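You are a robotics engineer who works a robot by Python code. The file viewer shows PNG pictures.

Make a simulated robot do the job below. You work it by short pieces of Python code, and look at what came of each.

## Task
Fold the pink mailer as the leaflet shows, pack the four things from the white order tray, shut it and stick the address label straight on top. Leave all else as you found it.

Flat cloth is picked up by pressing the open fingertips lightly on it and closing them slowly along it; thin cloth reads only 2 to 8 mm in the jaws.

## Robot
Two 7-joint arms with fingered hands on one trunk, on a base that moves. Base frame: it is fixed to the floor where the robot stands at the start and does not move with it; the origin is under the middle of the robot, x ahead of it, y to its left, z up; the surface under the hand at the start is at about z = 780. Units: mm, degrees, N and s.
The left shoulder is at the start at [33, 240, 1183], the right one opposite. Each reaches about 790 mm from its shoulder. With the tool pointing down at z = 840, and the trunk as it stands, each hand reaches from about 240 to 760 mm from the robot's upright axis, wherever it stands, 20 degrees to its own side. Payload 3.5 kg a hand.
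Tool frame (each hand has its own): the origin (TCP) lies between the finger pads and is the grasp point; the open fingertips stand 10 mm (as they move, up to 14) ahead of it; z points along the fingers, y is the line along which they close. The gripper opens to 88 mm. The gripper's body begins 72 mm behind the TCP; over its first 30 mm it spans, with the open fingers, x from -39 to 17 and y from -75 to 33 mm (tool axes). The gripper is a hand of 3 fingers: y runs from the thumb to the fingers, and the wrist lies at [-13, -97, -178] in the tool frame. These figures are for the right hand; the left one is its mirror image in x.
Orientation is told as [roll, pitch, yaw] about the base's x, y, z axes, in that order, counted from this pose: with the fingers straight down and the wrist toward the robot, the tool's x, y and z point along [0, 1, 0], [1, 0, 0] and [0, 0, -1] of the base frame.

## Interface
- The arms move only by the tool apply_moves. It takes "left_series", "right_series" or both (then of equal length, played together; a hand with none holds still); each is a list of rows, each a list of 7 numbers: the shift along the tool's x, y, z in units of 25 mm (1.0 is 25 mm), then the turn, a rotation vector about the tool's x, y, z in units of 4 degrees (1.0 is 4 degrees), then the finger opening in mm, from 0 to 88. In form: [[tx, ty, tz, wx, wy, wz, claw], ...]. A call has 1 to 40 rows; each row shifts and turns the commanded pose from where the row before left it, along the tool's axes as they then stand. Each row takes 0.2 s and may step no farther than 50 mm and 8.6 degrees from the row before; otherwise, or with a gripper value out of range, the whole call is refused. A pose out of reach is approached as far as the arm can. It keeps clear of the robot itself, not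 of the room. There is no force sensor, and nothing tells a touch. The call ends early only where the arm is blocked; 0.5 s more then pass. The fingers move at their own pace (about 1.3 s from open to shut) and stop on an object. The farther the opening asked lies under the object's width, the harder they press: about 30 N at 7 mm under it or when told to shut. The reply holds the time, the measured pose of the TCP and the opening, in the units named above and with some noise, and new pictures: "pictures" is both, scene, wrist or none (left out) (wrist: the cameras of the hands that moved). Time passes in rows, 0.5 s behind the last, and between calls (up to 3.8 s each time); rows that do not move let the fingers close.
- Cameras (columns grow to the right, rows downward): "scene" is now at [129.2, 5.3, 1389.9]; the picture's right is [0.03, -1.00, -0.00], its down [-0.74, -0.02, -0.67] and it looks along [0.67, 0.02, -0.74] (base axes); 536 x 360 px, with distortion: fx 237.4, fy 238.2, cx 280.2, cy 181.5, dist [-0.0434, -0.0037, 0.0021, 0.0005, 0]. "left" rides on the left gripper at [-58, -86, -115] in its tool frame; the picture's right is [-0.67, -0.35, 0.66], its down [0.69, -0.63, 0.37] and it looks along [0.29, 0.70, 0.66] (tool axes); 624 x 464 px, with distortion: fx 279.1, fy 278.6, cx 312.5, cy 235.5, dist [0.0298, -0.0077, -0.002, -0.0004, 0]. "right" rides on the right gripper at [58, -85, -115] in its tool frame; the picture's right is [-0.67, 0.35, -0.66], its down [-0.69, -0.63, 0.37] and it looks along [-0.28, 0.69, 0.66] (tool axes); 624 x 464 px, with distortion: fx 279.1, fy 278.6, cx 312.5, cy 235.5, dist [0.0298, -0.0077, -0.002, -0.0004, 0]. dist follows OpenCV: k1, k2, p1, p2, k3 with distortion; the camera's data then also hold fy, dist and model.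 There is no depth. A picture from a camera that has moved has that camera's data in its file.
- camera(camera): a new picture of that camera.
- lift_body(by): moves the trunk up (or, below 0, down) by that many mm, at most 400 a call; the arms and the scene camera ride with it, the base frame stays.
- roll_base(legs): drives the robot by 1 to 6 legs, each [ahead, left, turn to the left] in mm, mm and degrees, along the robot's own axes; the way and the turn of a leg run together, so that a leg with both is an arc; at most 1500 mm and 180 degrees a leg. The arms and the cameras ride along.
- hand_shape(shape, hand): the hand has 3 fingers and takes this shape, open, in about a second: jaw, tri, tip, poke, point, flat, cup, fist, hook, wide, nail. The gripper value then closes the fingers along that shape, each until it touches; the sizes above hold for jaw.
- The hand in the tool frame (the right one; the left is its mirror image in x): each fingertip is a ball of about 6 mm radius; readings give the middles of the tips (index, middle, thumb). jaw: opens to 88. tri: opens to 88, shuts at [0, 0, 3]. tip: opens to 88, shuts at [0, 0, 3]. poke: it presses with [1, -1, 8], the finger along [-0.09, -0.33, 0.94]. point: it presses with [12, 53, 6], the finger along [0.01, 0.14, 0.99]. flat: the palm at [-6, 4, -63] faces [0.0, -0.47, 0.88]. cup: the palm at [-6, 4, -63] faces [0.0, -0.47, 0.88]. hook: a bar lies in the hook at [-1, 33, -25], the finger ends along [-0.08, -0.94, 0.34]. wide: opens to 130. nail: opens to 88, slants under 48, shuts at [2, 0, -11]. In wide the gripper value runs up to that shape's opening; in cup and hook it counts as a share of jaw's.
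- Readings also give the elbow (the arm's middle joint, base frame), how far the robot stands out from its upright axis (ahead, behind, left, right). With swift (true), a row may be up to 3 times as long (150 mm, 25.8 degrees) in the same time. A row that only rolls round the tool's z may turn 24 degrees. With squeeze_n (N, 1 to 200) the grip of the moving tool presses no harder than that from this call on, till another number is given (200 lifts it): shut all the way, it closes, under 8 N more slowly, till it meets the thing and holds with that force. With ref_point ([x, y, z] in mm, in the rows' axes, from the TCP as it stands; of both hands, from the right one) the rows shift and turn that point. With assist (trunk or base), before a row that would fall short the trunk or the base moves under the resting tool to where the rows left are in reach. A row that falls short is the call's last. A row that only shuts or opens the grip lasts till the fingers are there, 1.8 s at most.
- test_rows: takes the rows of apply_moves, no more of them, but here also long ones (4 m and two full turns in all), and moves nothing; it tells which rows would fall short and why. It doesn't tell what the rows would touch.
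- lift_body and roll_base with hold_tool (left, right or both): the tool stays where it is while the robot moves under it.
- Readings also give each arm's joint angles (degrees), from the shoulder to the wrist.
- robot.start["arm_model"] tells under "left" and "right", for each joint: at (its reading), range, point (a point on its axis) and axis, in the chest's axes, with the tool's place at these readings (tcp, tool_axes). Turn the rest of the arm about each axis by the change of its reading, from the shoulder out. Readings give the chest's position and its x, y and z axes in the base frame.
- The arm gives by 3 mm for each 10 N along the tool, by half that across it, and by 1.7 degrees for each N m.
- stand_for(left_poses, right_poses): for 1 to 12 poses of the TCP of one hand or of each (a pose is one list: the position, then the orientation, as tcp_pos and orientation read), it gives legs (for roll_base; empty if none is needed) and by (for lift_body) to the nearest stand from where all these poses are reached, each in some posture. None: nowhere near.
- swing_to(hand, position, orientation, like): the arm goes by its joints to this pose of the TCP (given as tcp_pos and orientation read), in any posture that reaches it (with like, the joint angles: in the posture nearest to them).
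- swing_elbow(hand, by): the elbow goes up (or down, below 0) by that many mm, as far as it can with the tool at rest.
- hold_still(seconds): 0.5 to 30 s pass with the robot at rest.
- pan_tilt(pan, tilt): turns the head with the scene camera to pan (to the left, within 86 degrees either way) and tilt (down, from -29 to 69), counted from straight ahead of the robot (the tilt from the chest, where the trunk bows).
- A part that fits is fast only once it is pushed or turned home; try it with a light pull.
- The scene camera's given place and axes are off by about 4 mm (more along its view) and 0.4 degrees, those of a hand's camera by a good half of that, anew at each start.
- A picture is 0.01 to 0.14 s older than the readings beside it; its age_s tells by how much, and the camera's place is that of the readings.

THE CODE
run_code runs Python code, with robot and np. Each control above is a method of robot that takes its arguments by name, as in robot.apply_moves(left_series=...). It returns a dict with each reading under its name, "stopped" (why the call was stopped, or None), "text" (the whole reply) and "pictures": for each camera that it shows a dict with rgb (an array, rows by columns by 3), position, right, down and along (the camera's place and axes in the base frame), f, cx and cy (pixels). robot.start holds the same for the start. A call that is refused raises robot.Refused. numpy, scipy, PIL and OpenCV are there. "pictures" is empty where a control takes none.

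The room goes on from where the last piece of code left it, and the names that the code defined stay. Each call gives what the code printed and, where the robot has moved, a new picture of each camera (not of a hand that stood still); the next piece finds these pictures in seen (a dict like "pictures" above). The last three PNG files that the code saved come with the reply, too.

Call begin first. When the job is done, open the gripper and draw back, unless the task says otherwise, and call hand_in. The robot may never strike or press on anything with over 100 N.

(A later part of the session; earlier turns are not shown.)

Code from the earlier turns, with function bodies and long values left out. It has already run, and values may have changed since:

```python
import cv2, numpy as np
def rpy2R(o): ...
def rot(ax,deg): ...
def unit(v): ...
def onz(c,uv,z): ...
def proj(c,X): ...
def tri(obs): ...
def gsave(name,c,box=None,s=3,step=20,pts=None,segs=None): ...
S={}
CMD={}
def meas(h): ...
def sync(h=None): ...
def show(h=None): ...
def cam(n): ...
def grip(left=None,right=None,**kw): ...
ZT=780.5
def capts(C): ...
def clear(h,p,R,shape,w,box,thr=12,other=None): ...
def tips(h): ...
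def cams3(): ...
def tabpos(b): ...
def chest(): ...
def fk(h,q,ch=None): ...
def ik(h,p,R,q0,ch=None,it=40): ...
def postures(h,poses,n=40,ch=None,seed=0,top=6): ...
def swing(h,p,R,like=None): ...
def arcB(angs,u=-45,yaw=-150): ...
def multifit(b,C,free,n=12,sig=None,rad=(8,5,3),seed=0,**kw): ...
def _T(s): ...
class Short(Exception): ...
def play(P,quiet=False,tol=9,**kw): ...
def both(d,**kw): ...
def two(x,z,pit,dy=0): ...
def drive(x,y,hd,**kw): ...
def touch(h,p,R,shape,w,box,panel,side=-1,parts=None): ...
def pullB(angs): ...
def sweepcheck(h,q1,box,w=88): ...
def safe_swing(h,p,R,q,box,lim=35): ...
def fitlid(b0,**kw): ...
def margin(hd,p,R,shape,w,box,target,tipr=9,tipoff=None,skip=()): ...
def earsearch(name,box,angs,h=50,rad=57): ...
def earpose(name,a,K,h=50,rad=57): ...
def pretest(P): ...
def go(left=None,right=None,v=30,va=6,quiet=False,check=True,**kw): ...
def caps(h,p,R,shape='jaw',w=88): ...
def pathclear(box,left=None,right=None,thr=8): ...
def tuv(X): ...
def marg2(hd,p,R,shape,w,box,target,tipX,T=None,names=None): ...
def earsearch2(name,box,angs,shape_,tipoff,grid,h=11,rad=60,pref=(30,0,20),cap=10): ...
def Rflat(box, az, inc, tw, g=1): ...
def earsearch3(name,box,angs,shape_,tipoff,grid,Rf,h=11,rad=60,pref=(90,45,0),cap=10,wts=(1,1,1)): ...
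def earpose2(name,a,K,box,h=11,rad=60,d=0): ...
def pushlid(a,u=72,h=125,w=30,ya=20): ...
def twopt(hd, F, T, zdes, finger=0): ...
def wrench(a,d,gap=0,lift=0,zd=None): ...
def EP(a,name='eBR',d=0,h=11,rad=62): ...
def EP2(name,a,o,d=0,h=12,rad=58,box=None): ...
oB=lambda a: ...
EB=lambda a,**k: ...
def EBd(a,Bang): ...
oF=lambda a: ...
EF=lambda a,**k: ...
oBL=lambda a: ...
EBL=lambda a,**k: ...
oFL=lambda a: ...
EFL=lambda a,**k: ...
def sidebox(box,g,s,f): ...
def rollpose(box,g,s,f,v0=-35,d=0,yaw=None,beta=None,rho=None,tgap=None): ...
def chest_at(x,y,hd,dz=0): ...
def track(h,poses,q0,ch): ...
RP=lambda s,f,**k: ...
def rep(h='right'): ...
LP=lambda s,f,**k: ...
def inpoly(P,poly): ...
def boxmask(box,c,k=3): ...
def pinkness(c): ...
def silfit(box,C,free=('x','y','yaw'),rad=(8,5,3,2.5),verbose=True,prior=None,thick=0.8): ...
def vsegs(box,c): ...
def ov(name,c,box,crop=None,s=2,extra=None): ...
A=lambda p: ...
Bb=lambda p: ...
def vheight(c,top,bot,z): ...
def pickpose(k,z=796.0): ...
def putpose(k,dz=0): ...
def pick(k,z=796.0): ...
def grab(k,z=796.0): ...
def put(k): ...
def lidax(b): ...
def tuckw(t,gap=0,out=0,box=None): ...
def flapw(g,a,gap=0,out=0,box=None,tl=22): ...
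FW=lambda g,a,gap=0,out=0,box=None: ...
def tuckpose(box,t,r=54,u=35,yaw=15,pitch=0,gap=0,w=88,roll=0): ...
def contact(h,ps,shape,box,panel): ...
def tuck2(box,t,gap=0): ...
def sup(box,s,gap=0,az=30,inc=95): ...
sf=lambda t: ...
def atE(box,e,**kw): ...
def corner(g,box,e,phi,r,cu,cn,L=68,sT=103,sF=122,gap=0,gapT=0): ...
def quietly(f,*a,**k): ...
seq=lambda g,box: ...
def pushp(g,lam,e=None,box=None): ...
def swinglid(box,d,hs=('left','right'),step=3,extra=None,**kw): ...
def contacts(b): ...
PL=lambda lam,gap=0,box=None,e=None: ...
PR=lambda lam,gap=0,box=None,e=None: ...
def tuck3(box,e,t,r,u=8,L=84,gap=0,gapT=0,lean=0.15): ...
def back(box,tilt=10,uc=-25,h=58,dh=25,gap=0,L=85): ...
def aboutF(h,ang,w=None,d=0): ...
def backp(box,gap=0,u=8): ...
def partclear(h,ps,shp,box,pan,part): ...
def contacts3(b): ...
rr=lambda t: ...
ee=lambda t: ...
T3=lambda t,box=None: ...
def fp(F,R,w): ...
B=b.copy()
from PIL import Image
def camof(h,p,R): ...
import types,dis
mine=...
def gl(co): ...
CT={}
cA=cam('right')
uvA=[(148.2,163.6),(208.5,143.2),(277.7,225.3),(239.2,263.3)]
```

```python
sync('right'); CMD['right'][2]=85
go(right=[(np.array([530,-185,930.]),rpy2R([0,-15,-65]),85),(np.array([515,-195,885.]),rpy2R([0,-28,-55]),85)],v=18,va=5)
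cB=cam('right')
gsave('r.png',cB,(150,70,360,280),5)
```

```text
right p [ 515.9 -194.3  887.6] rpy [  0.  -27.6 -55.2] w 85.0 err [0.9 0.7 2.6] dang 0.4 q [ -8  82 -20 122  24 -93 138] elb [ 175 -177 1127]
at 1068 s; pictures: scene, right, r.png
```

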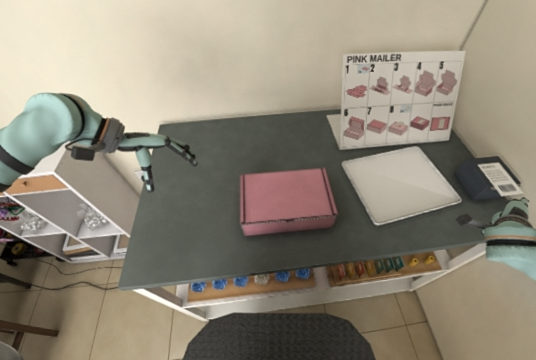

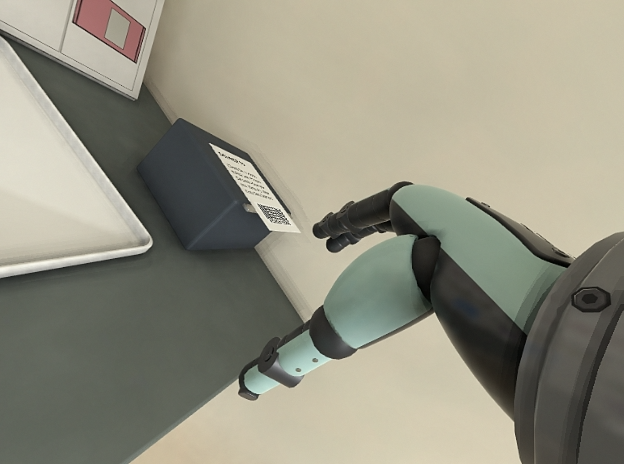

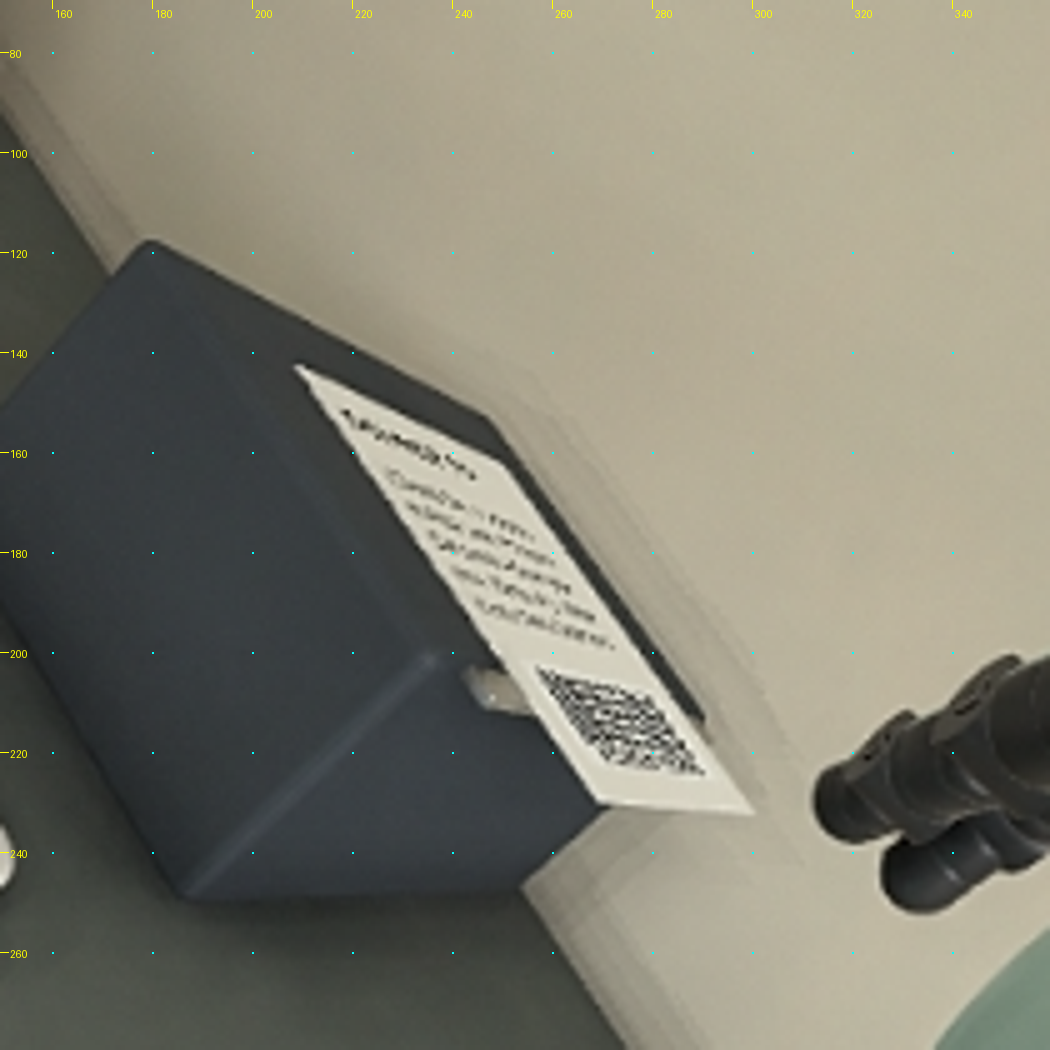

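```python
uvB=[(208,142),(250.5,162),(300.8,232.4),(269.3,230.3)]
def tr(a,b_):
    r=tri([(cA,a),(cB,b_)]); return r
LB=[]
for a,b_ in zip(uvA,uvB):
    r=tr(a,b_); print(r); LB.append(r[0] if isinstance(r,tuple) else r)
LB=np.array(LB); print(np.round(np.linalg.norm(LB-np.roll(LB,-1,0),axis=1),1))
print('bar end',tr((212,251),(246,211)),tr((205.5,245.5),(242.5,204)))
print('disp top FL',tr((198,248),(236,201)),'top FR',tr((266,197),(290.5,213)),'top BR',tr((202,120),(247.5,152.5)),'bottom FL',tr((166,277),(186,249)))
print('table FR corner',onz(cA,(294.5,287.5),ZT),'edge',onz(cA,(260,247),ZT),onz(cA,(130,100),ZT),onz(cB,(254,247),ZT),onz(cB,(275,279),ZT))
```

```text
(array([ 708.3, -272.6,  854.9]), [0.1, 0.1])
(array([ 712.7, -347.9,  856.2]), [0.4, 0.4])
(array([ 599.2, -357. ,  855.3]), [0.6, 0.6])
(array([ 593.7, -281.2,  854.7]), [0.5, 0.5])
[ 75.4 113.8  76.  114.9]
bar end (array([ 617.7, -268.8,  851.2]), [0.0, 0.0]) (array([ 624.5, -266.4,  852.9]), [0.4, 0.4])
disp top FL (array([ 626.3, -258.9,  852.7]), [0.2, 0.2]) top FR (array([ 633.9, -372.6,  853.9]), [0.4, 0.4]) top BR (array([ 740.4, -364.9,  854.7]), [0.8, 0.8]) bottom FL (array([ 625.4, -257.8,  782.3]), [0.3, 0.3])
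table FR corner [[ 512.5 -388.9  780.5]] edge [[ 588.9 -384.8  780.5]] [[ 826.1 -367.2  780.5]] [[ 635.2 -381.1  780.5]] [[ 581.6 -384.5  780.5]]
at 1068 s; pictures: none, as the robot has not moved
```

```python
LC=LB.mean(0); lyaw=np.degrees(np.arctan2(*(LB[0]+LB[1]-LB[2]-LB[3])[[1,0]])); print(LC,lyaw)
def Rp_(psi,th,up=True):
    ps_,t_=np.radians([psi,th]); z=np.array([np.cos(ps_)*np.cos(t_),np.sin(ps_)*np.cos(t_),-np.sin(t_)])
    v=unit(np.array([0,0,1.])-z*z[2]); y=-v if up else v
    return np.column_stack([np.cross(y,z),y,z])
def Lpt(a,l,dz=0): return LC+rot([0,0,1],lyaw)@np.array([a,l,dz])   # a along the label (far +), l to the left
for up_,th in ((True,0),(False,15)):
  for rel in (-15,-30):
    R=Rp_(lyaw+rel,th,up_); p=Lpt(-46,5)-R@np.array([0,0,3])
    for st in ((60,100,0),(60,200,-10),(120,200,-15),(0,100,-10)):
        res=quietly(postures,'right',[(p,R,30)],ch=chest_at(*st,0))
        print(up_,rel,st,[('m%.0f'%m,np.round(q[0]).astype(int).tolist()) for m,q in res[:3]])
```

```text
[ 653.5 -314.7  855.3] 4.438315866535326
True -15 (60, 100, 0) [('m43', [9, 45, -13, 101, 26, -56, -122]), ('m43', [18, 62, -35, 101, 21, -52, -96]), ('m42', [34, 73, -61, 102, 16, -50, -74])]
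True -15 (60, 200, -10) [('m62', [40, 64, -57, 82, 27, -30, -106]), ('m62', [55, 68, -82, 82, 13, -26, -78]), ('m38', [27, 53, -30, 81, 39, -38, -134])]
True -15 (120, 200, -15) [('m53', [38, 66, -58, 91, 23, -32, -102]), ('m40', [24, 54, -31, 90, 36, -39, -132]), ('m16', [31, -7, 45, 90, 36, -75, 155])]
True -15 (0, 100, -10) [('m66', [49, 50, -60, 78, 27, -43, -100]), ('m49', [37, 40, -35, 77, 28, -48, -123]), ('m9', [43, -14, 48, 78, 13, -58, 158])]
True -30 (60, 100, 0) [('m44', [13, 35, -12, 100, 16, -73, -106]), ('m43', [25, 58, -41, 101, 23, -73, -76]), ('m33', [75, 67, -114, 102, 27, -68, -31])]
True -30 (60, 200, -10) [('m61', [29, 46, -28, 83, 24, -55, -110]), ('m61', [42, 59, -57, 83, 25, -51, -85]), ('m9', [79, -14, 117, 84, 4, -51, 111])]
True -30 (120, 200, -15) [('m52', [21, 40, -20, 92, 24, -59, -119]), ('m51', [38, 60, -55, 93, 23, -54, -85]), ('m6', [93, 53, -141, 92, 12, -50, -16])]
True -30 (0, 100, -10) [('m67', [51, 44, -59, 76, 26, -62, -83]), ('m55', [39, 32, -32, 75, 18, -64, -104]), ('m14', [33, 6, 5, 75, 150, 60, 8])]
False -15 (60, 100, 0) [('m69', [24, 55, -59, 75, 72, 84, -54]), ('m66', [12, 43, -30, 74, 57, 63, -45]), ('m48', [7, 25, -2, 74, 26, 44, -24])]
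False -15 (60, 200, -10) [('m46', [41, 48, -74, 48, 70, 79, -29]), ('m45', [25, 24, 5, 47, -8, 51, 4]), ('m45', [27, 36, -26, 47, 32, 58, -14])]
False -15 (120, 200, -15) [('m58', [39, 51, -75, 60, 68, 82, -35]), ('m57', [21, 36, -24, 59, 30, 54, -15]), ('m46', [18, 23, 1, 59, -6, 47, 5])]
False -15 (0, 100, -10) [('m43', [49, 36, -81, 45, 80, 80, -40]), ('m43', [36, 28, -36, 45, 44, 59, -30]), ('m34', [32, 11, 7, 45, -10, 48, -6])]
False -30 (60, 100, 0) [('m67', [24, 49, -55, 77, 77, 93, -74]), ('m46', [9, 23, -9, 76, 50, 55, -57]), ('m44', [46, 54, -94, 77, 89, 120, -77])]
False -30 (60, 200, -10) [('m53', [41, 46, -72, 55, 83, 85, -51]), ('m52', [27, 34, -29, 54, 55, 61, -43]), ('m41', [23, 18, 4, 54, 18, 46, -24])]
False -30 (120, 200, -15) [('m64', [39, 49, -74, 66, 81, 89, -56]), ('m59', [22, 36, -32, 65, 57, 61, -47]), ('m48', [52, 49, -99, 66, 91, 104, -57])]
False -30 (0, 100, -10) [('m44', [50, 32, -78, 46, 89, 88, -60]), ('m42', [35, 19, -25, 46, 49, 62, -51]), ('m31', [32, 8, 2, 46, 18, 51, -37])]
at 1068 s; pictures: none, as the robot has not moved
```

```python
rel=-22
Rpick=Rp_(lyaw+rel,0); ppick=Lpt(-47,4)-Rpick@np.array([0,0,3])
Ml=rot([0,0,1],lyaw)
def placepose(box,tilt,hfar,uc=21.5,vc=1.0):
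    # label frame at the box: a -> +v, l -> -u; far edge hfar above the lid, near end raised by tilt
    Mb=rot([0,0,1],box.yaw); Mt=Mb@rot([0,1,0],tilt)
    far=box.P(uc,vc+57.2,76+hfar); c=far-Mt@np.array([57.2,0,0])
    return (c+Mt@Ml.T@(ppick-LC),Mt@Ml.T@Rpick,0)
for tilt in (10,14,18):
    ps=placepose(B,tilt,0); print(tilt,np.round(B.inv(ps[0])),clear('right',ps[0],ps[1],'jaw',0,B,thr=25),clear('right',ps[0],ps[1],'jaw',14,B,thr=25))
ps=placepose(B,14,0)
for st in ((80,360,0),(80,420,0),(80,480,0),(60,450,-10),(100,500,-10)):
    res=quietly(postures,'right',[ps],ch=chest_at(*st,0)); print(st,[('m%.0f'%m,np.round(q[0]).astype(int).tolist()) for m,q in res[:3]])
for st in ((60,200,-10),(80,200,0),(80,250,-10),(100,280,-10)):
    print(st); res=postures('right',[(ppick,Rpick,24),(ppick-Rpick[:,2]*80,Rpick,24)],ch=chest_at(*st,0),top=3)
X,r,N=capts(caps('right',ppick,Rpick,'jaw',26))
wall=lambda X:X[:,1]-(-388.9+(X[:,0]-512.5)*0.069)
for k in sorted(set(N)):
    m=np.array([n==k for n in N]); print(k,'wall %.0f'%(wall(X[m])-r[m]).min(),'zmin %.0f'%(X[m][:,2]-r[m]).min(),'xmax %.0f'%(X[m][:,0]+r[m]).max())
```

```text
10 [ 16. -47.  95.] {'F': ('index', -4.8), 'lid': ('mid', -4.9), 'tuck': ('mid', -4.6)} {'F': ('index', -7.8), 'lid': ('index', -7.5), 'tuck': ('mid', -7.7)}
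14 [ 16. -46. 102.] {'F': ('index', 4.2), 'lid': ('mid', 4.0), 'tuck': ('mid', 4.1)} {'F': ('index', -1.8), 'lid': ('mid', -1.9), 'tuck': ('mid', -1.9)}
18 [ 16. -44. 109.] {'F': ('index', 13.5), 'lid': ('mid', 12.8), 'tuck': ('mid', 13.0)} {'F': ('index', 7.6), 'lid': ('mid', 7.1), 'tuck': ('mid', 7.1)}
(80, 360, 0) [('m33', [54, 17, -62, 96, 58, -131, -46]), ('m32', [45, 11, -51, 95, 128, 132, 25]), ('m31', [102, 18, -116, 96, 82, -87, -24])]
(80, 420, 0) [('m38', [54, 30, -65, 105, 60, -126, -46]), ('m36', [34, 13, -40, 104, 35, -128, -73]), ('m34', [32, 11, -38, 104, 121, 127, 13])]
(80, 480, 0) [('m34', [31, 23, -38, 110, 39, -124, -76]), ('m33', [53, 41, -66, 111, 59, -118, -50]), ('m33', [30, 22, -37, 110, 131, 124, 16])]
(60, 450, -10) [('m45', [59, 22, -66, 93, 53, -112, -62]), ('m27', [38, 4, -37, 92, 130, 114, 14]), ('m24', [35, 1, -34, 92, 20, -112, -97])]
(100, 500, -10) [('m38', [36, 20, -44, 106, 38, -119, -81]), ('m33', [28, 10, -34, 106, 128, 117, 7]), ('m23', [23, 0, -26, 106, 15, -112, -109])]
(60, 200, -10)
margin 42 [  25   45  -21   82   31  -48 -129] -> [  10   48  -17  102   27  -54 -121] elbow [ 152 -258  984] [  78 -265  975]
margin 42 [  38   61  -51   83   26  -41 -100] -> [ 24  67 -45 102  19 -49 -89] elbow [ 175 -300 1057] [ 113 -319 1061]
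margin 8 [ 34  -4  45  83  23 -64 164] -> [ 24 -12  45 102  29 -72 163] elbow [227 -55 924] [176 -10 901]
(80, 200, 0)
margin 33 [   4   44    0   95   32  -51 -134] -> [ -10   42    4  111   28  -54 -129] elbow [ 151 -249  963] [  75 -243  961]
margin 33 [   9   65  -23   95   24  -44 -104] -> [ -8  66 -16 111  16 -49 -94] elbow [ 171 -305 1042] [ 106 -312 1050]
margin 32 [ 23  78 -50  96  15 -41 -77] -> [  9  83 -44 112   6 -50 -63] elbow [ 207 -322 1107] [ 161 -335 1125]
(80, 250, -10)
margin 45 [  35   65  -50   80   28  -32 -107] -> [ 18  72 -41  99  18 -39 -94] elbow [ 176 -262 1070] [ 108 -278 1077]
margin 44 [ 49  70 -75  80  16 -28 -81] -> [ 35  79 -67 100   8 -38 -70] elbow [ 202 -269 1115] [ 141 -288 1125]
margin 39 [  24   53  -24   79   37  -39 -133] -> [   8   57  -17   98   30  -44 -122] elbow [ 157 -235 1011] [  81 -243 1009]
(100, 280, -10)
margin 46 [  34   70  -53   79   27  -25 -105] -> [ 15  76 -40  98  16 -32 -93] elbow [ 184 -242 1086] [ 113 -254 1094]
margin 46 [ 47  74 -75  79  12 -23 -80] -> [ 31  82 -64  98   2 -32 -68] elbow [ 206 -246 1122] [ 143 -262 1135]
margin 37 [  22   58  -26   78   41  -33 -135] -> [   4   62  -17   97   32  -37 -124] elbow [ 162 -219 1027] [  85 -226 1030]
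cam wall 37 zmin 913 xmax 493
flange wall 86 zmin 871 xmax 519
index wall 57 zmin 815 xmax 611
mid wall 70 zmin 815 xmax 616
palm wall 76 zmin 821 xmax 556
thumb wall 62 zmin 866 xmax 612
wrist wall 85 zmin 878 xmax 514
at 1068 s; pictures: none, as the robot has not moved
```

```python
sync('right'); CMD['right'][2]=85
go(right=[(np.array([520,-150,960.]),rpy2R([0,-25,-45]),85),(np.array([600,20,1030.]),rpy2R([0,-30,-5]),85)],v=25,va=6)
drive(80,250,-10)
for h,w in (('left',88),('right',85)): sync(h); CMD[h][2]=w
show('left'); show('right')
Rm=Rp_(lyaw+rel,0); pm=np.array([540,-130,1010.])
res=postures('right',[(pm,Rm,26)],top=4)
```

```text
right p [ 601.5   20.5 1028. ] rpy [ -0.4 -30.   -4.8] w 85.0 err [ 1.5  0.5 -2. ] dang 0.3 q [ 14  90 -20 141  31 -66 102] elb [ 231 -181 1177]
None [87.3, 251.3, -10.0]
left p [ 535.1  398.5 1001.1] rpy [-24.8   0.  -56.6] w 81.2 err [0. 0. 0.] dang 0.0 q [ 39  74 -29 111 129 -73  16] elb [ 342  724 1129]
right p [ 472.  -136.7 1026.1] rpy [ -0.3 -30.  -11.5] w 85.0 err [0. 0. 0.] dang 0.0 q [ 14  91 -19 141  31 -66 102] elb [  78 -294 1181]
margin 15 [  19   26   -4  129   42 -108 -118] -> [  19   26   -4  129   42 -108 -118] elbow [ 164 -133  924] [ 164 -133  924]
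margin 15 [ 28  58 -26 129  49 -97 -89] -> [ 28  58 -26 129  49 -97 -89] elbow [ 166 -250 1039] [ 166 -250 1039]
margin 14 [ 110   74 -129  130   37  -70  -39] -> [ 110   74 -129  130   37  -70  -39] elbow [ 250 -236 1300] [ 250 -236 1300]
margin 14 [ 47  75 -52 130  48 -87 -72] -> [ 47  75 -52 130  48 -87 -72] elbow [ 186 -279 1137] [ 186 -279 1137]
at 1073 s; pictures: scene, right, left
```

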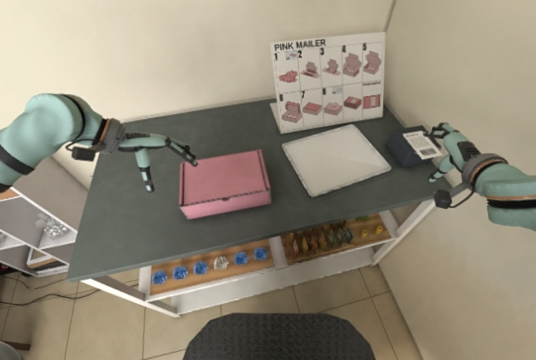

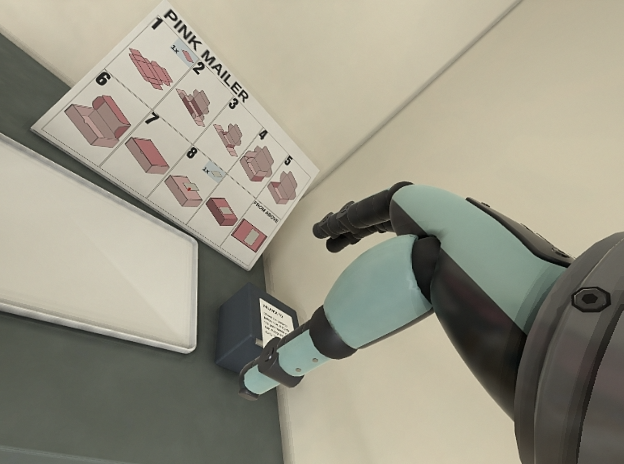

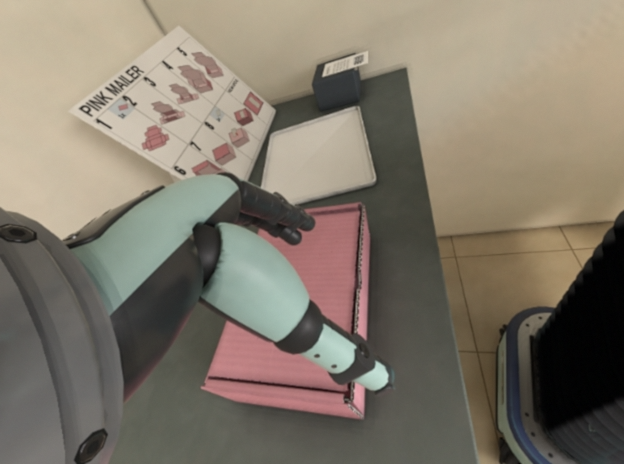

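```python
pm=np.array([590,-170,1010.])
q0=np.array(S['right_joint angles']); q1,e=ik('right',pm,Rm,np.array([25,40,-14,105,40,-80,-115.])); print(np.round(q1),e)
f=fk('right',q0); print(type(f),len(f))
for t in np.linspace(0,1,11):
    f=fk('right',q0+(q1-q0)*t); X,r,N=capts(caps('right',f[0],f[1],'jaw',85))
    print('%.1f'%t,np.round(f[0]),'wall %.0f'%(wall(X)-r).min(),'zmin %.0f'%(X[:,2]-r).min(),'xmax %.0f'%(X[:,0]+r).max(),'xmin %.0f'%(X[:,0]-r).min())
```

```text
[  27.   43.  -12.  116.   46.  -93. -112.] 0.1315960085157937
<class 'tuple'> 4
0.0 [ 471. -139. 1028.] wall 226 zmin 996 xmax 520 xmin 252
0.1 [ 480. -157. 1026.] wall 219 zmin 996 xmax 530 xmin 264
0.2 [ 489. -173. 1025.] wall 201 zmin 1000 xmax 540 xmin 277
0.3 [ 498. -188. 1026.] wall 178 zmin 1009 xmax 549 xmin 289
0.4 [ 507. -200. 1027.] wall 160 zmin 1014 xmax 558 xmin 301
0.5 [ 518. -208. 1028.] wall 148 zmin 1004 xmax 566 xmin 314
0.6 [ 530. -211. 1028.] wall 144 zmin 994 xmax 573 xmin 327
0.7 [ 544. -209. 1027.] wall 148 zmin 983 xmax 580 xmin 339
0.8 [ 559. -202. 1024.] wall 159 zmin 973 xmax 587 xmin 352
0.9 [ 574. -189. 1019.] wall 176 zmin 963 xmax 594 xmin 365
1.0 [ 590. -170. 1010.] wall 182 zmin 954 xmax 601 xmin 377
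at 1073 s; pictures: none, as the robot has not moved
```

```python
swing('right',pm,Rm,like=q1)
sync('right'); CMD['right'][2]=85; show('right')
grip(right=30)
sync('right'); CMD['right'][2]=30
```

```text
code258:1: UserWarning: Gimbal lock detected. Setting third angle to zero since it is not possible to uniquely determine all angles.
  swing('right',pm,Rm,like=q1)
right p [ 591.5 -168.9 1010.5] rpy [112.3  89.8 -85.5] w 85.0 err [0. 0. 0.] dang 0.0 q [  31   56  -22  116   48  -87 -102] elb [ 179 -244 1038]
right p [ 591.5 -168.9 1010.5] rpy [112.3  89.8 -85.5] w 85.0 err [0. 0. 0.] dang 0.0 q [  31   56  -22  116   48  -87 -102] elb [ 179 -244 1038]
at 1081 s; pictures: scene, right
```

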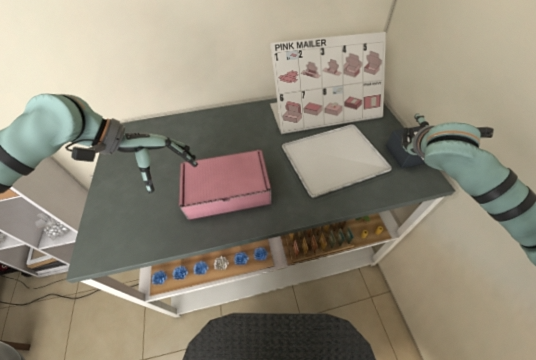

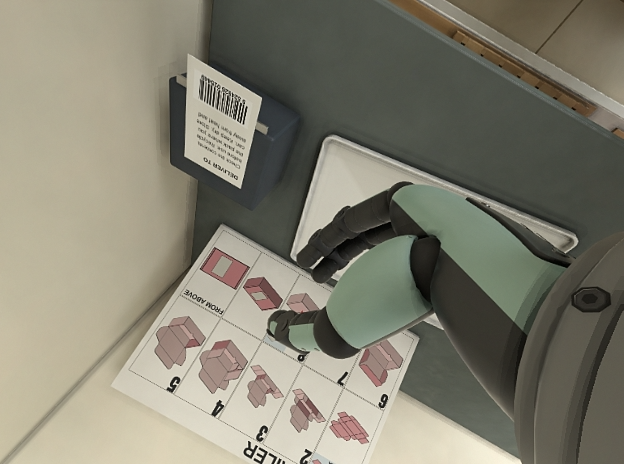

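```python
import warnings; warnings.filterwarnings('ignore')
from PIL import ImageDraw
def mark(name,c,pts,box,s=4):
    im=Image.fromarray(c['rgb']).crop(box).resize(((box[2]-box[0])*s,(box[3]-box[1])*s),Image.BICUBIC); d=ImageDraw.Draw(im)
    for X in pts:
        u,v=np.ravel(proj(c,np.array(X,float))); x=(u+.5-box[0])*s; y=(v+.5-box[1])*s; d.line([x-6,y,x+6,y],fill='red'); d.line([x,y-6,x,y+6],fill='red')
    im.save(name)
cC=cam('right'); mark('a.png',cC,LB,(150,30,320,220),5)
zf=Rpick[:,2]
go(right=[(ppick-zf*90+np.array([0,20,90]),Rpick,30),(ppick-zf*70+np.array([0,0,10]),Rpick,30)],v=20,va=5)
cD=cam('right'); mark('b.png',cD,LB,(130,170,380,420),4)
```

```text
right p [ 534.8 -292.8  863.1] rpy [100.7  89.9 -97.1] w 30.8 err [-1.9 -0.5 -2.2] dang 0.3 q [  10   59  -20   98   31  -43 -120] elb [  86 -247 1025]
at 1086 s; pictures: scene, right, a.png, b.png
```

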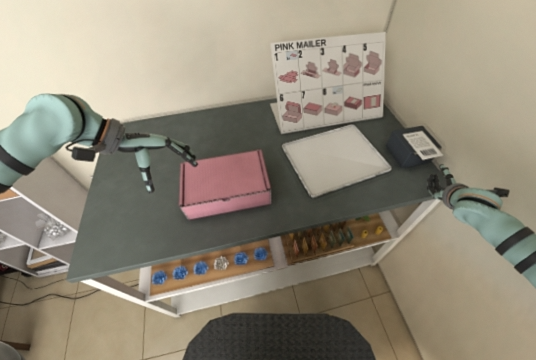

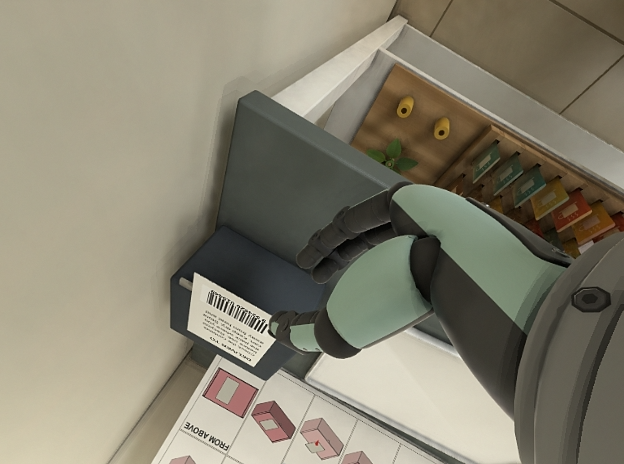

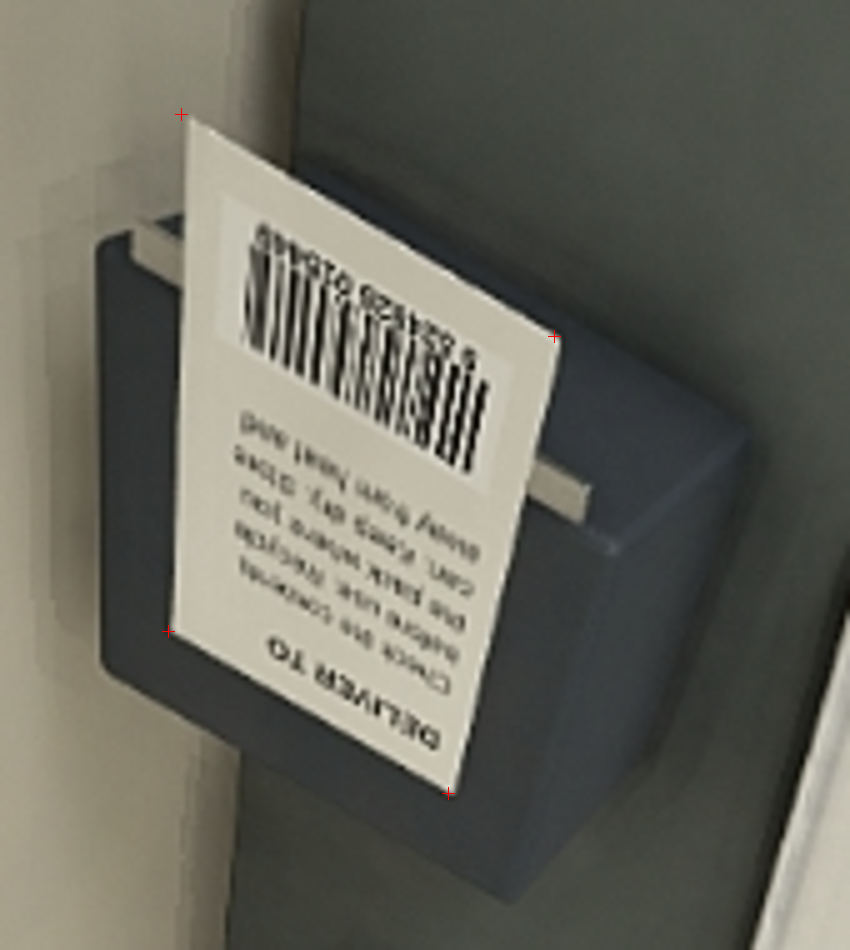

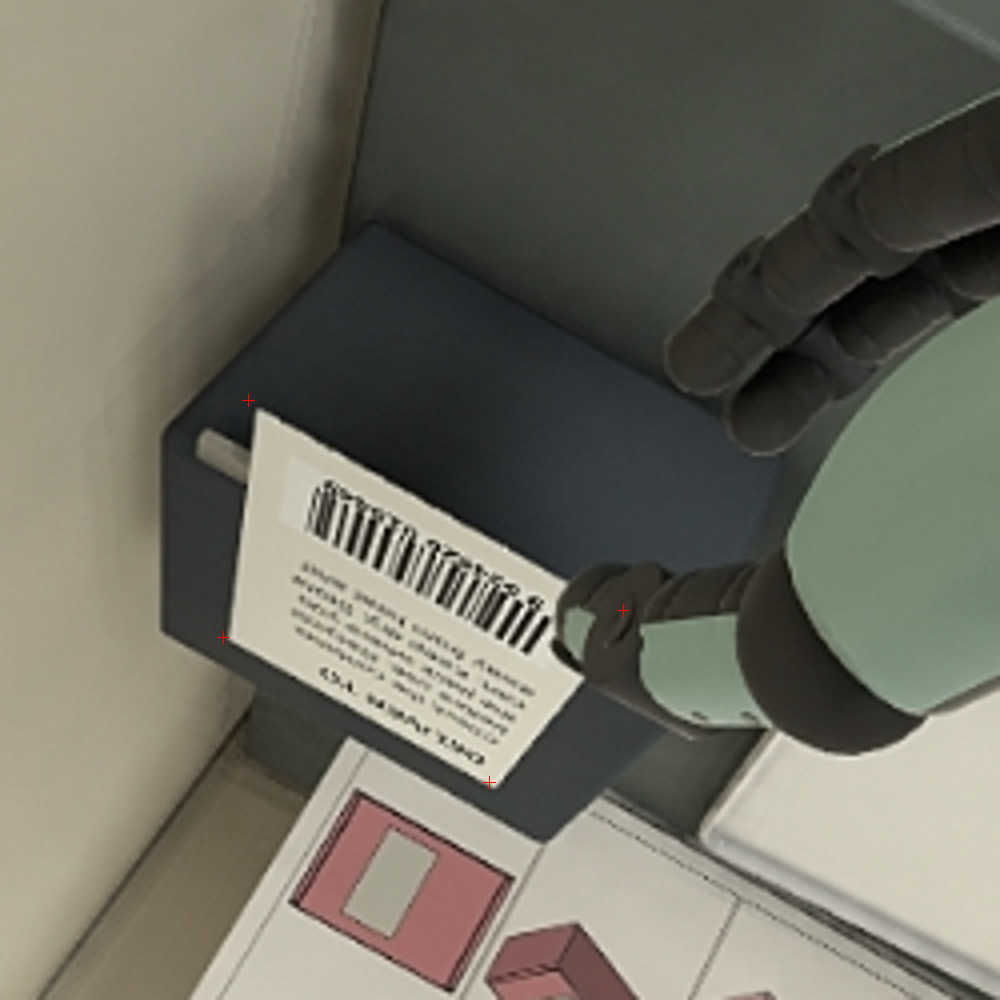

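```python
from scipy.optimize import least_squares
LCN=np.array([[57.2,38,0],[57.2,-38,0],[-57.2,-38,0],[-57.2,38,0.]])  # BL,BR,FR,FL
obs=[(cC,2,(187.1,52.7)),(cC,3,(261.7,97.5)),(cC,0,(240.7,188.9)),(cC,1,(184.3,155.7)),(cD,2,(193.5,271.5)),(cD,1,(187,328.8)),(cD,0,(253.3,366.3))]
f=lambda x:np.concatenate([np.ravel(proj(c,x[:3]+rot([0,0,1],x[3])@LCN[i]))-uv for c,i,uv in obs])
s_=least_squares(f,np.append(LC,lyaw)); print(np.round(s_.x,2),np.round(s_.fun,1))
LC=(LC+2*s_.x[:3])/3; lyaw=(lyaw+s_.x[3])/2; Ml=rot([0,0,1],lyaw)
Rpick=Rp_(lyaw+rel,0); ppick=Lpt(-47.5,4)-Rpick@np.array([-1,-0.5,3]); zf=Rpick[:,2]
sync('right'); CMD['right'][2]=30
go(right=[(ppick-zf*30,Rpick,30)],v=12)
sync('right'); CMD['right'][2]=30
go(right=[(ppick,Rpick,24)],v=6)
print([np.round(Ml.T@(t-LC),1) for t in tips('right')])
c=cam('right'); mark('b.png',c,[LC+Ml@k for k in LCN],(130,170,400,440),4)
```

```text
[ 652.7 -313.   855.8    4.3] [ 0.2  0.1  0.2 -0.1 -0.3 -0.2  0.1  0.5  0.1 -0.5 -0.3  0.3 -0.   0.2]
right p [ 575.2 -304.4  856.9] rpy [-89.2  89.7  73.6] w 30.8 err [ 1.7 -0.3  1.8] dang 0.5 q [  18   58  -25   88   34  -39 -125] elb [ 126 -244 1024]
right p [ 601.5 -312.8  853.1] rpy [  91.1   89.8 -106.6] w 24.4 err [-0.6  0.4 -2. ] dang 0.2 q [  24   55  -27   80   36  -38 -129] elb [ 156 -240 1022]
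[array([-50.4,  -0.9, -20.4]), array([-44.4,  10.7, -21.1]), array([-49.2,   4.4,  16.3])]
at 1091 s; pictures: scene, right, b.png
```

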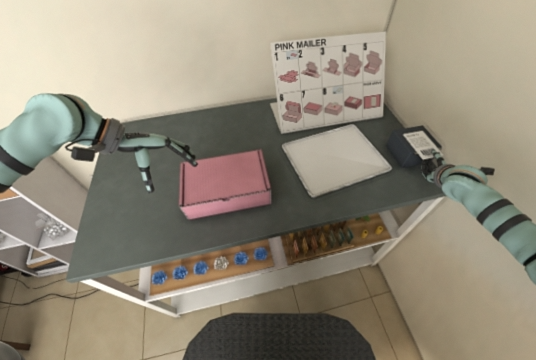

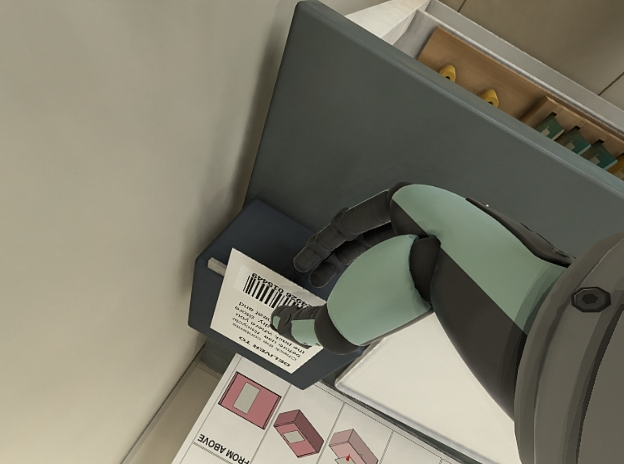

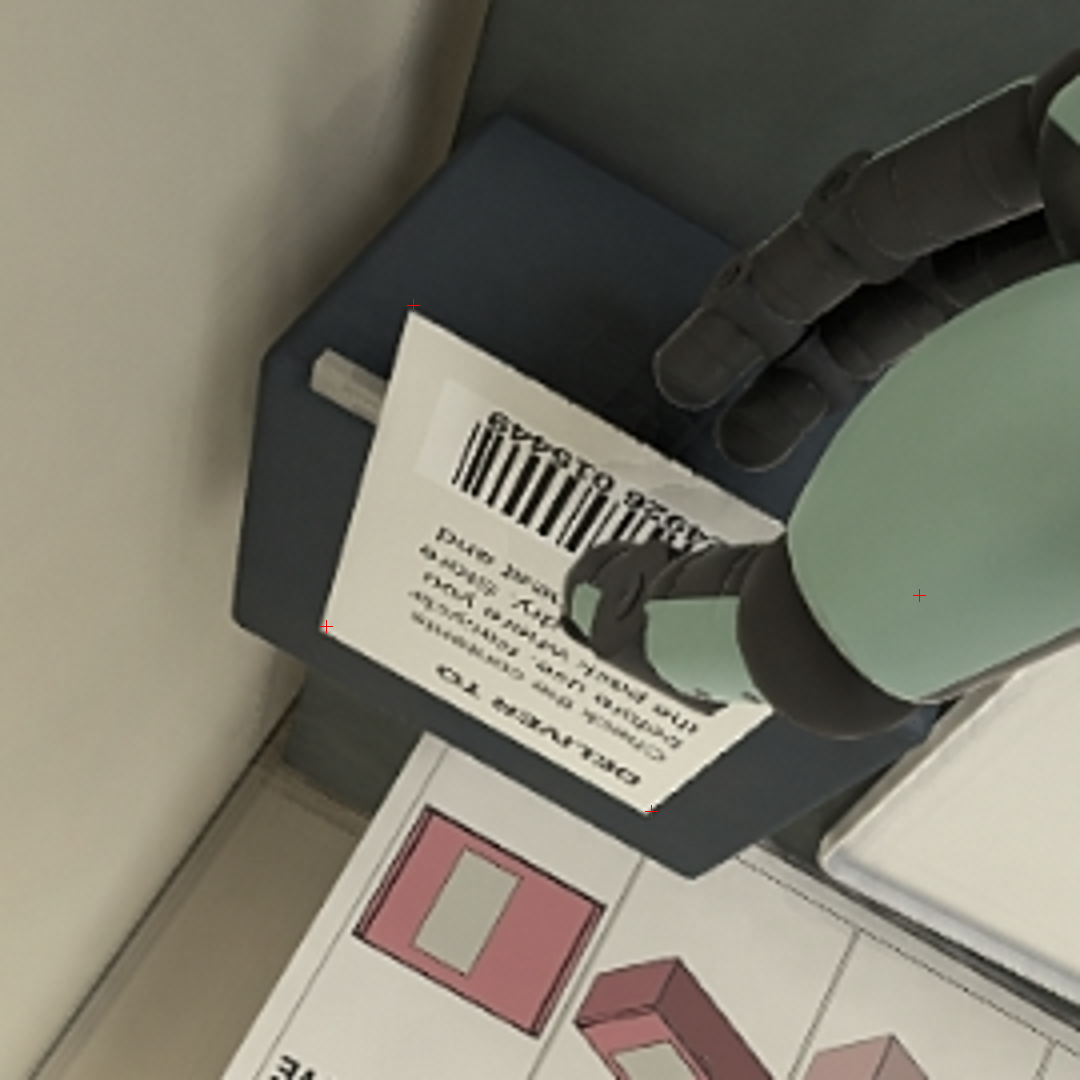

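```python
c=CMD['right']
go(right=[(c[0]+Ml@np.array([1.3,0,2.4]),c[1],24)],v=4,quiet=True)
print([np.round(Ml.T@(t-LC),1) for t in tips('right')])
c=CMD['right']
go(right=[(c[0],c[1],10)],quiet=True,squeeze_n=12)
print([np.round(Ml.T@(t-LC),1) for t in tips('right')])
grip(right=0)
print(S['right_width'],[np.round(Ml.T@(t-LC),1) for t in tips('right')])
c=cam('right'); mark('b.png',c,[LC+Ml@k for k in LCN],(130,170,400,440),4)
```

```text
[array([-50.2,   0.3, -16.9]), array([-44.2,  11.9, -17.6]), array([-49. ,   5.5,  19.8])]
[array([-48.8,  -0.1,  -9.4]), array([-43.9,  13. , -10.4]), array([-49.6,   3.5,  11.6])]
0.0 [array([-50. ,  -0.5,  -1.9]), array([-44.8,  13.1,  -4.1]), array([-49.4,   5.6,   7.1])]
at 1096 s; pictures: scene, right, b.png
```

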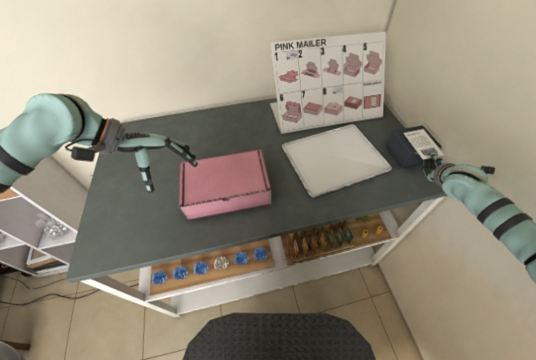

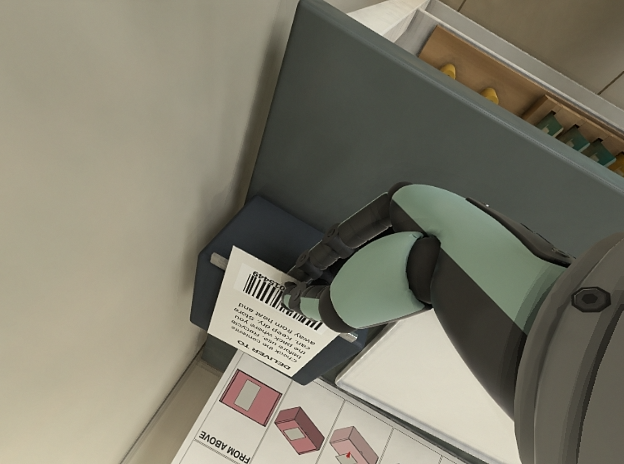

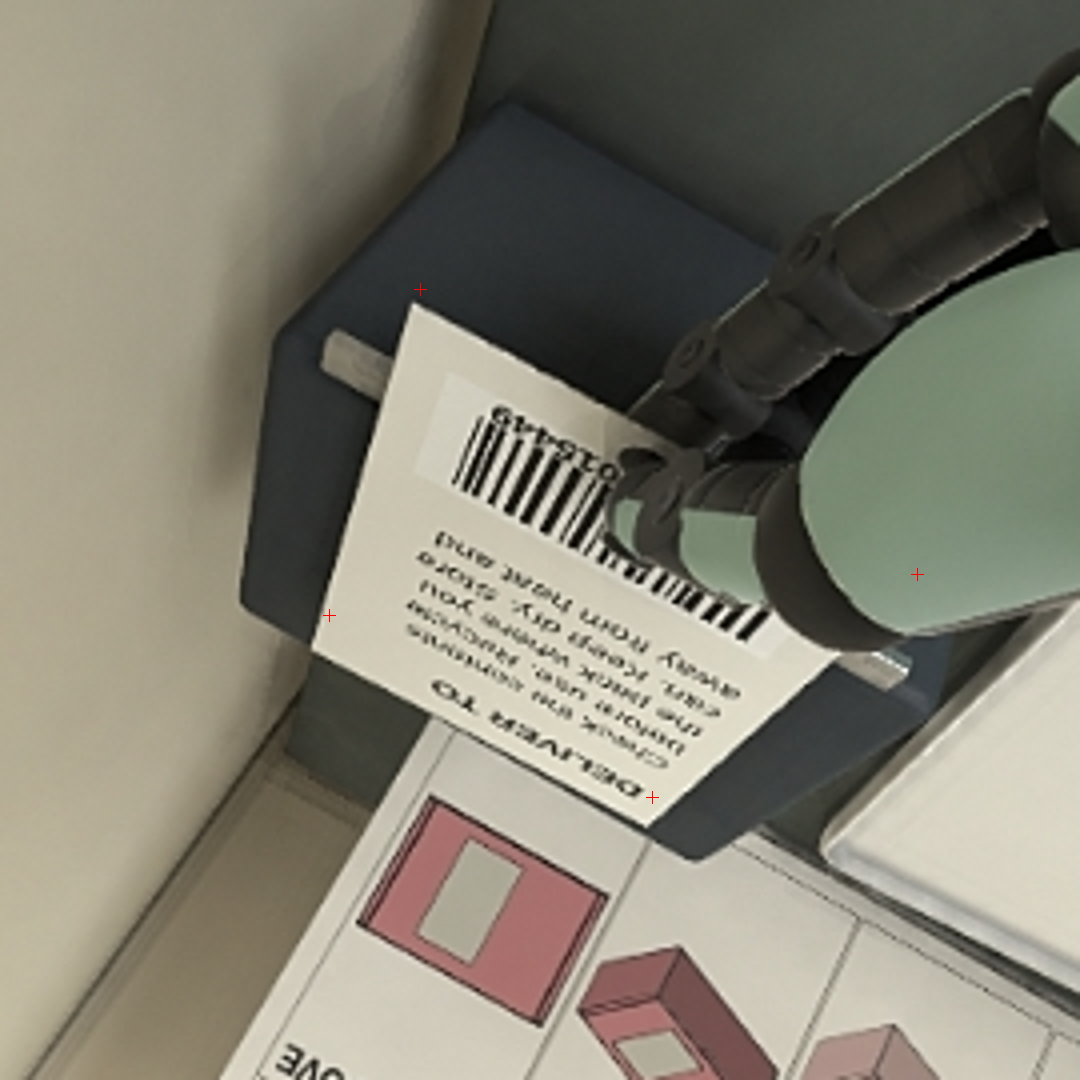

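```python
c=CMD['right']
go(right=[(c[0]+np.array([-5,2,25]),c[1],0)],v=6,quiet=True)
go(right=[(c[0]+np.array([-20,50,70]),c[1],0),(c[0]+np.array([0,170,120]),c[1],0)],v=14)
cE=cam('right'); gsave('b.png',cE,(180,220,380,420),5)
```

```text
right p [ 602.9 -142.4  976.7] rpy [  88.8   89.8 -108.8] w 0.0 err [-0.5  0.7 -0.8] dang 0.2 q [  31   49  -26  113   41  -87 -102] elb [ 192 -216 1010]
at 1102 s; pictures: scene, right, b.png
```

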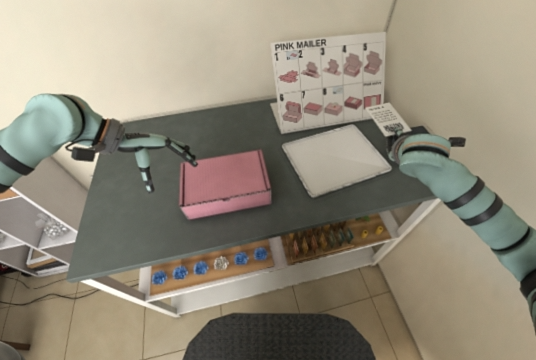

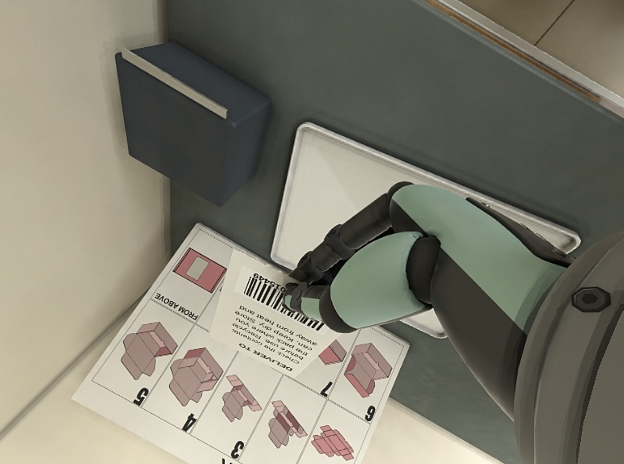

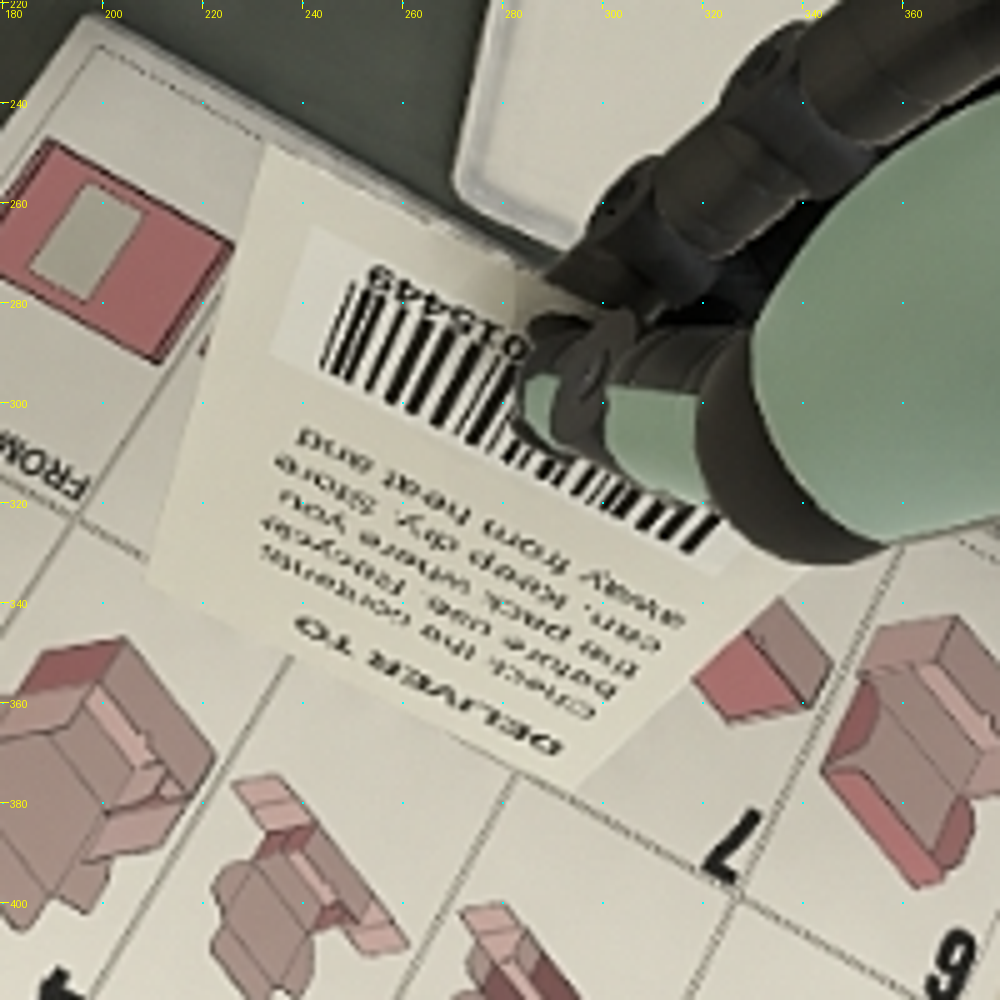

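```python
ps=placepose(B,18,0)
for st in ((70,430,-5),(70,460,-8)):
    res=quietly(postures,'right',[ps],ch=chest_at(*st,0)); print(st,[('m%.0f'%m,np.round(q[0]).astype(int).tolist()) for m,q in res[:3]])
drive(70,450,-7)
for h,w in (('left',88),('right',0)): sync(h); CMD[h][2]=w
show('left'); show('right')
C=cams3()
b=silfit(B,C,free=('x','y','yaw','lid'),rad=(10,6,4,2.5)); print('e',180-b.a['B']-b.a['lid'])
ov('s.png',C[0],b,'auto',5); ov('l.png',C[1],b,None,1.5)
```

```text
(70, 430, -5) [('m47', [64, 27, -70, 96, 66, -117, -52]), ('m36', [44, 13, -45, 96, 46, -127, -72]), ('m31', [42, 11, -42, 96, 133, 127, 15])]
(70, 460, -8) [('m48', [63, 28, -69, 96, 63, -114, -58]), ('m27', [42, 13, -42, 96, 137, 123, 15]), ('m25', [35, 2, -30, 95, 26, -120, -96])]
None [63.9, 456.2, -7.2]
left p [ 509.2  627.1 1000.7] rpy [-25.   -0.1 -53.5] w 81.2 err [0. 0. 0.] dang 0.0 q [ 38  75 -29 111 129 -73  16] elb [ 303  942 1130]
right p [606.   87.9 978. ] rpy [  93.1   89.7 -101.7] w 0.0 err [0. 0. 0.] dang 0.0 q [  31   49  -26  113   41  -87 -102] elb [ 200   -9 1011]
sil {'x': 632.3, 'y': 322.4, 'yaw': 3.6, 'lid': 91.0} n 752 inl 472
e -0.47087878737600875
at 1107 s; pictures: scene, right, left, s.png, l.png
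```

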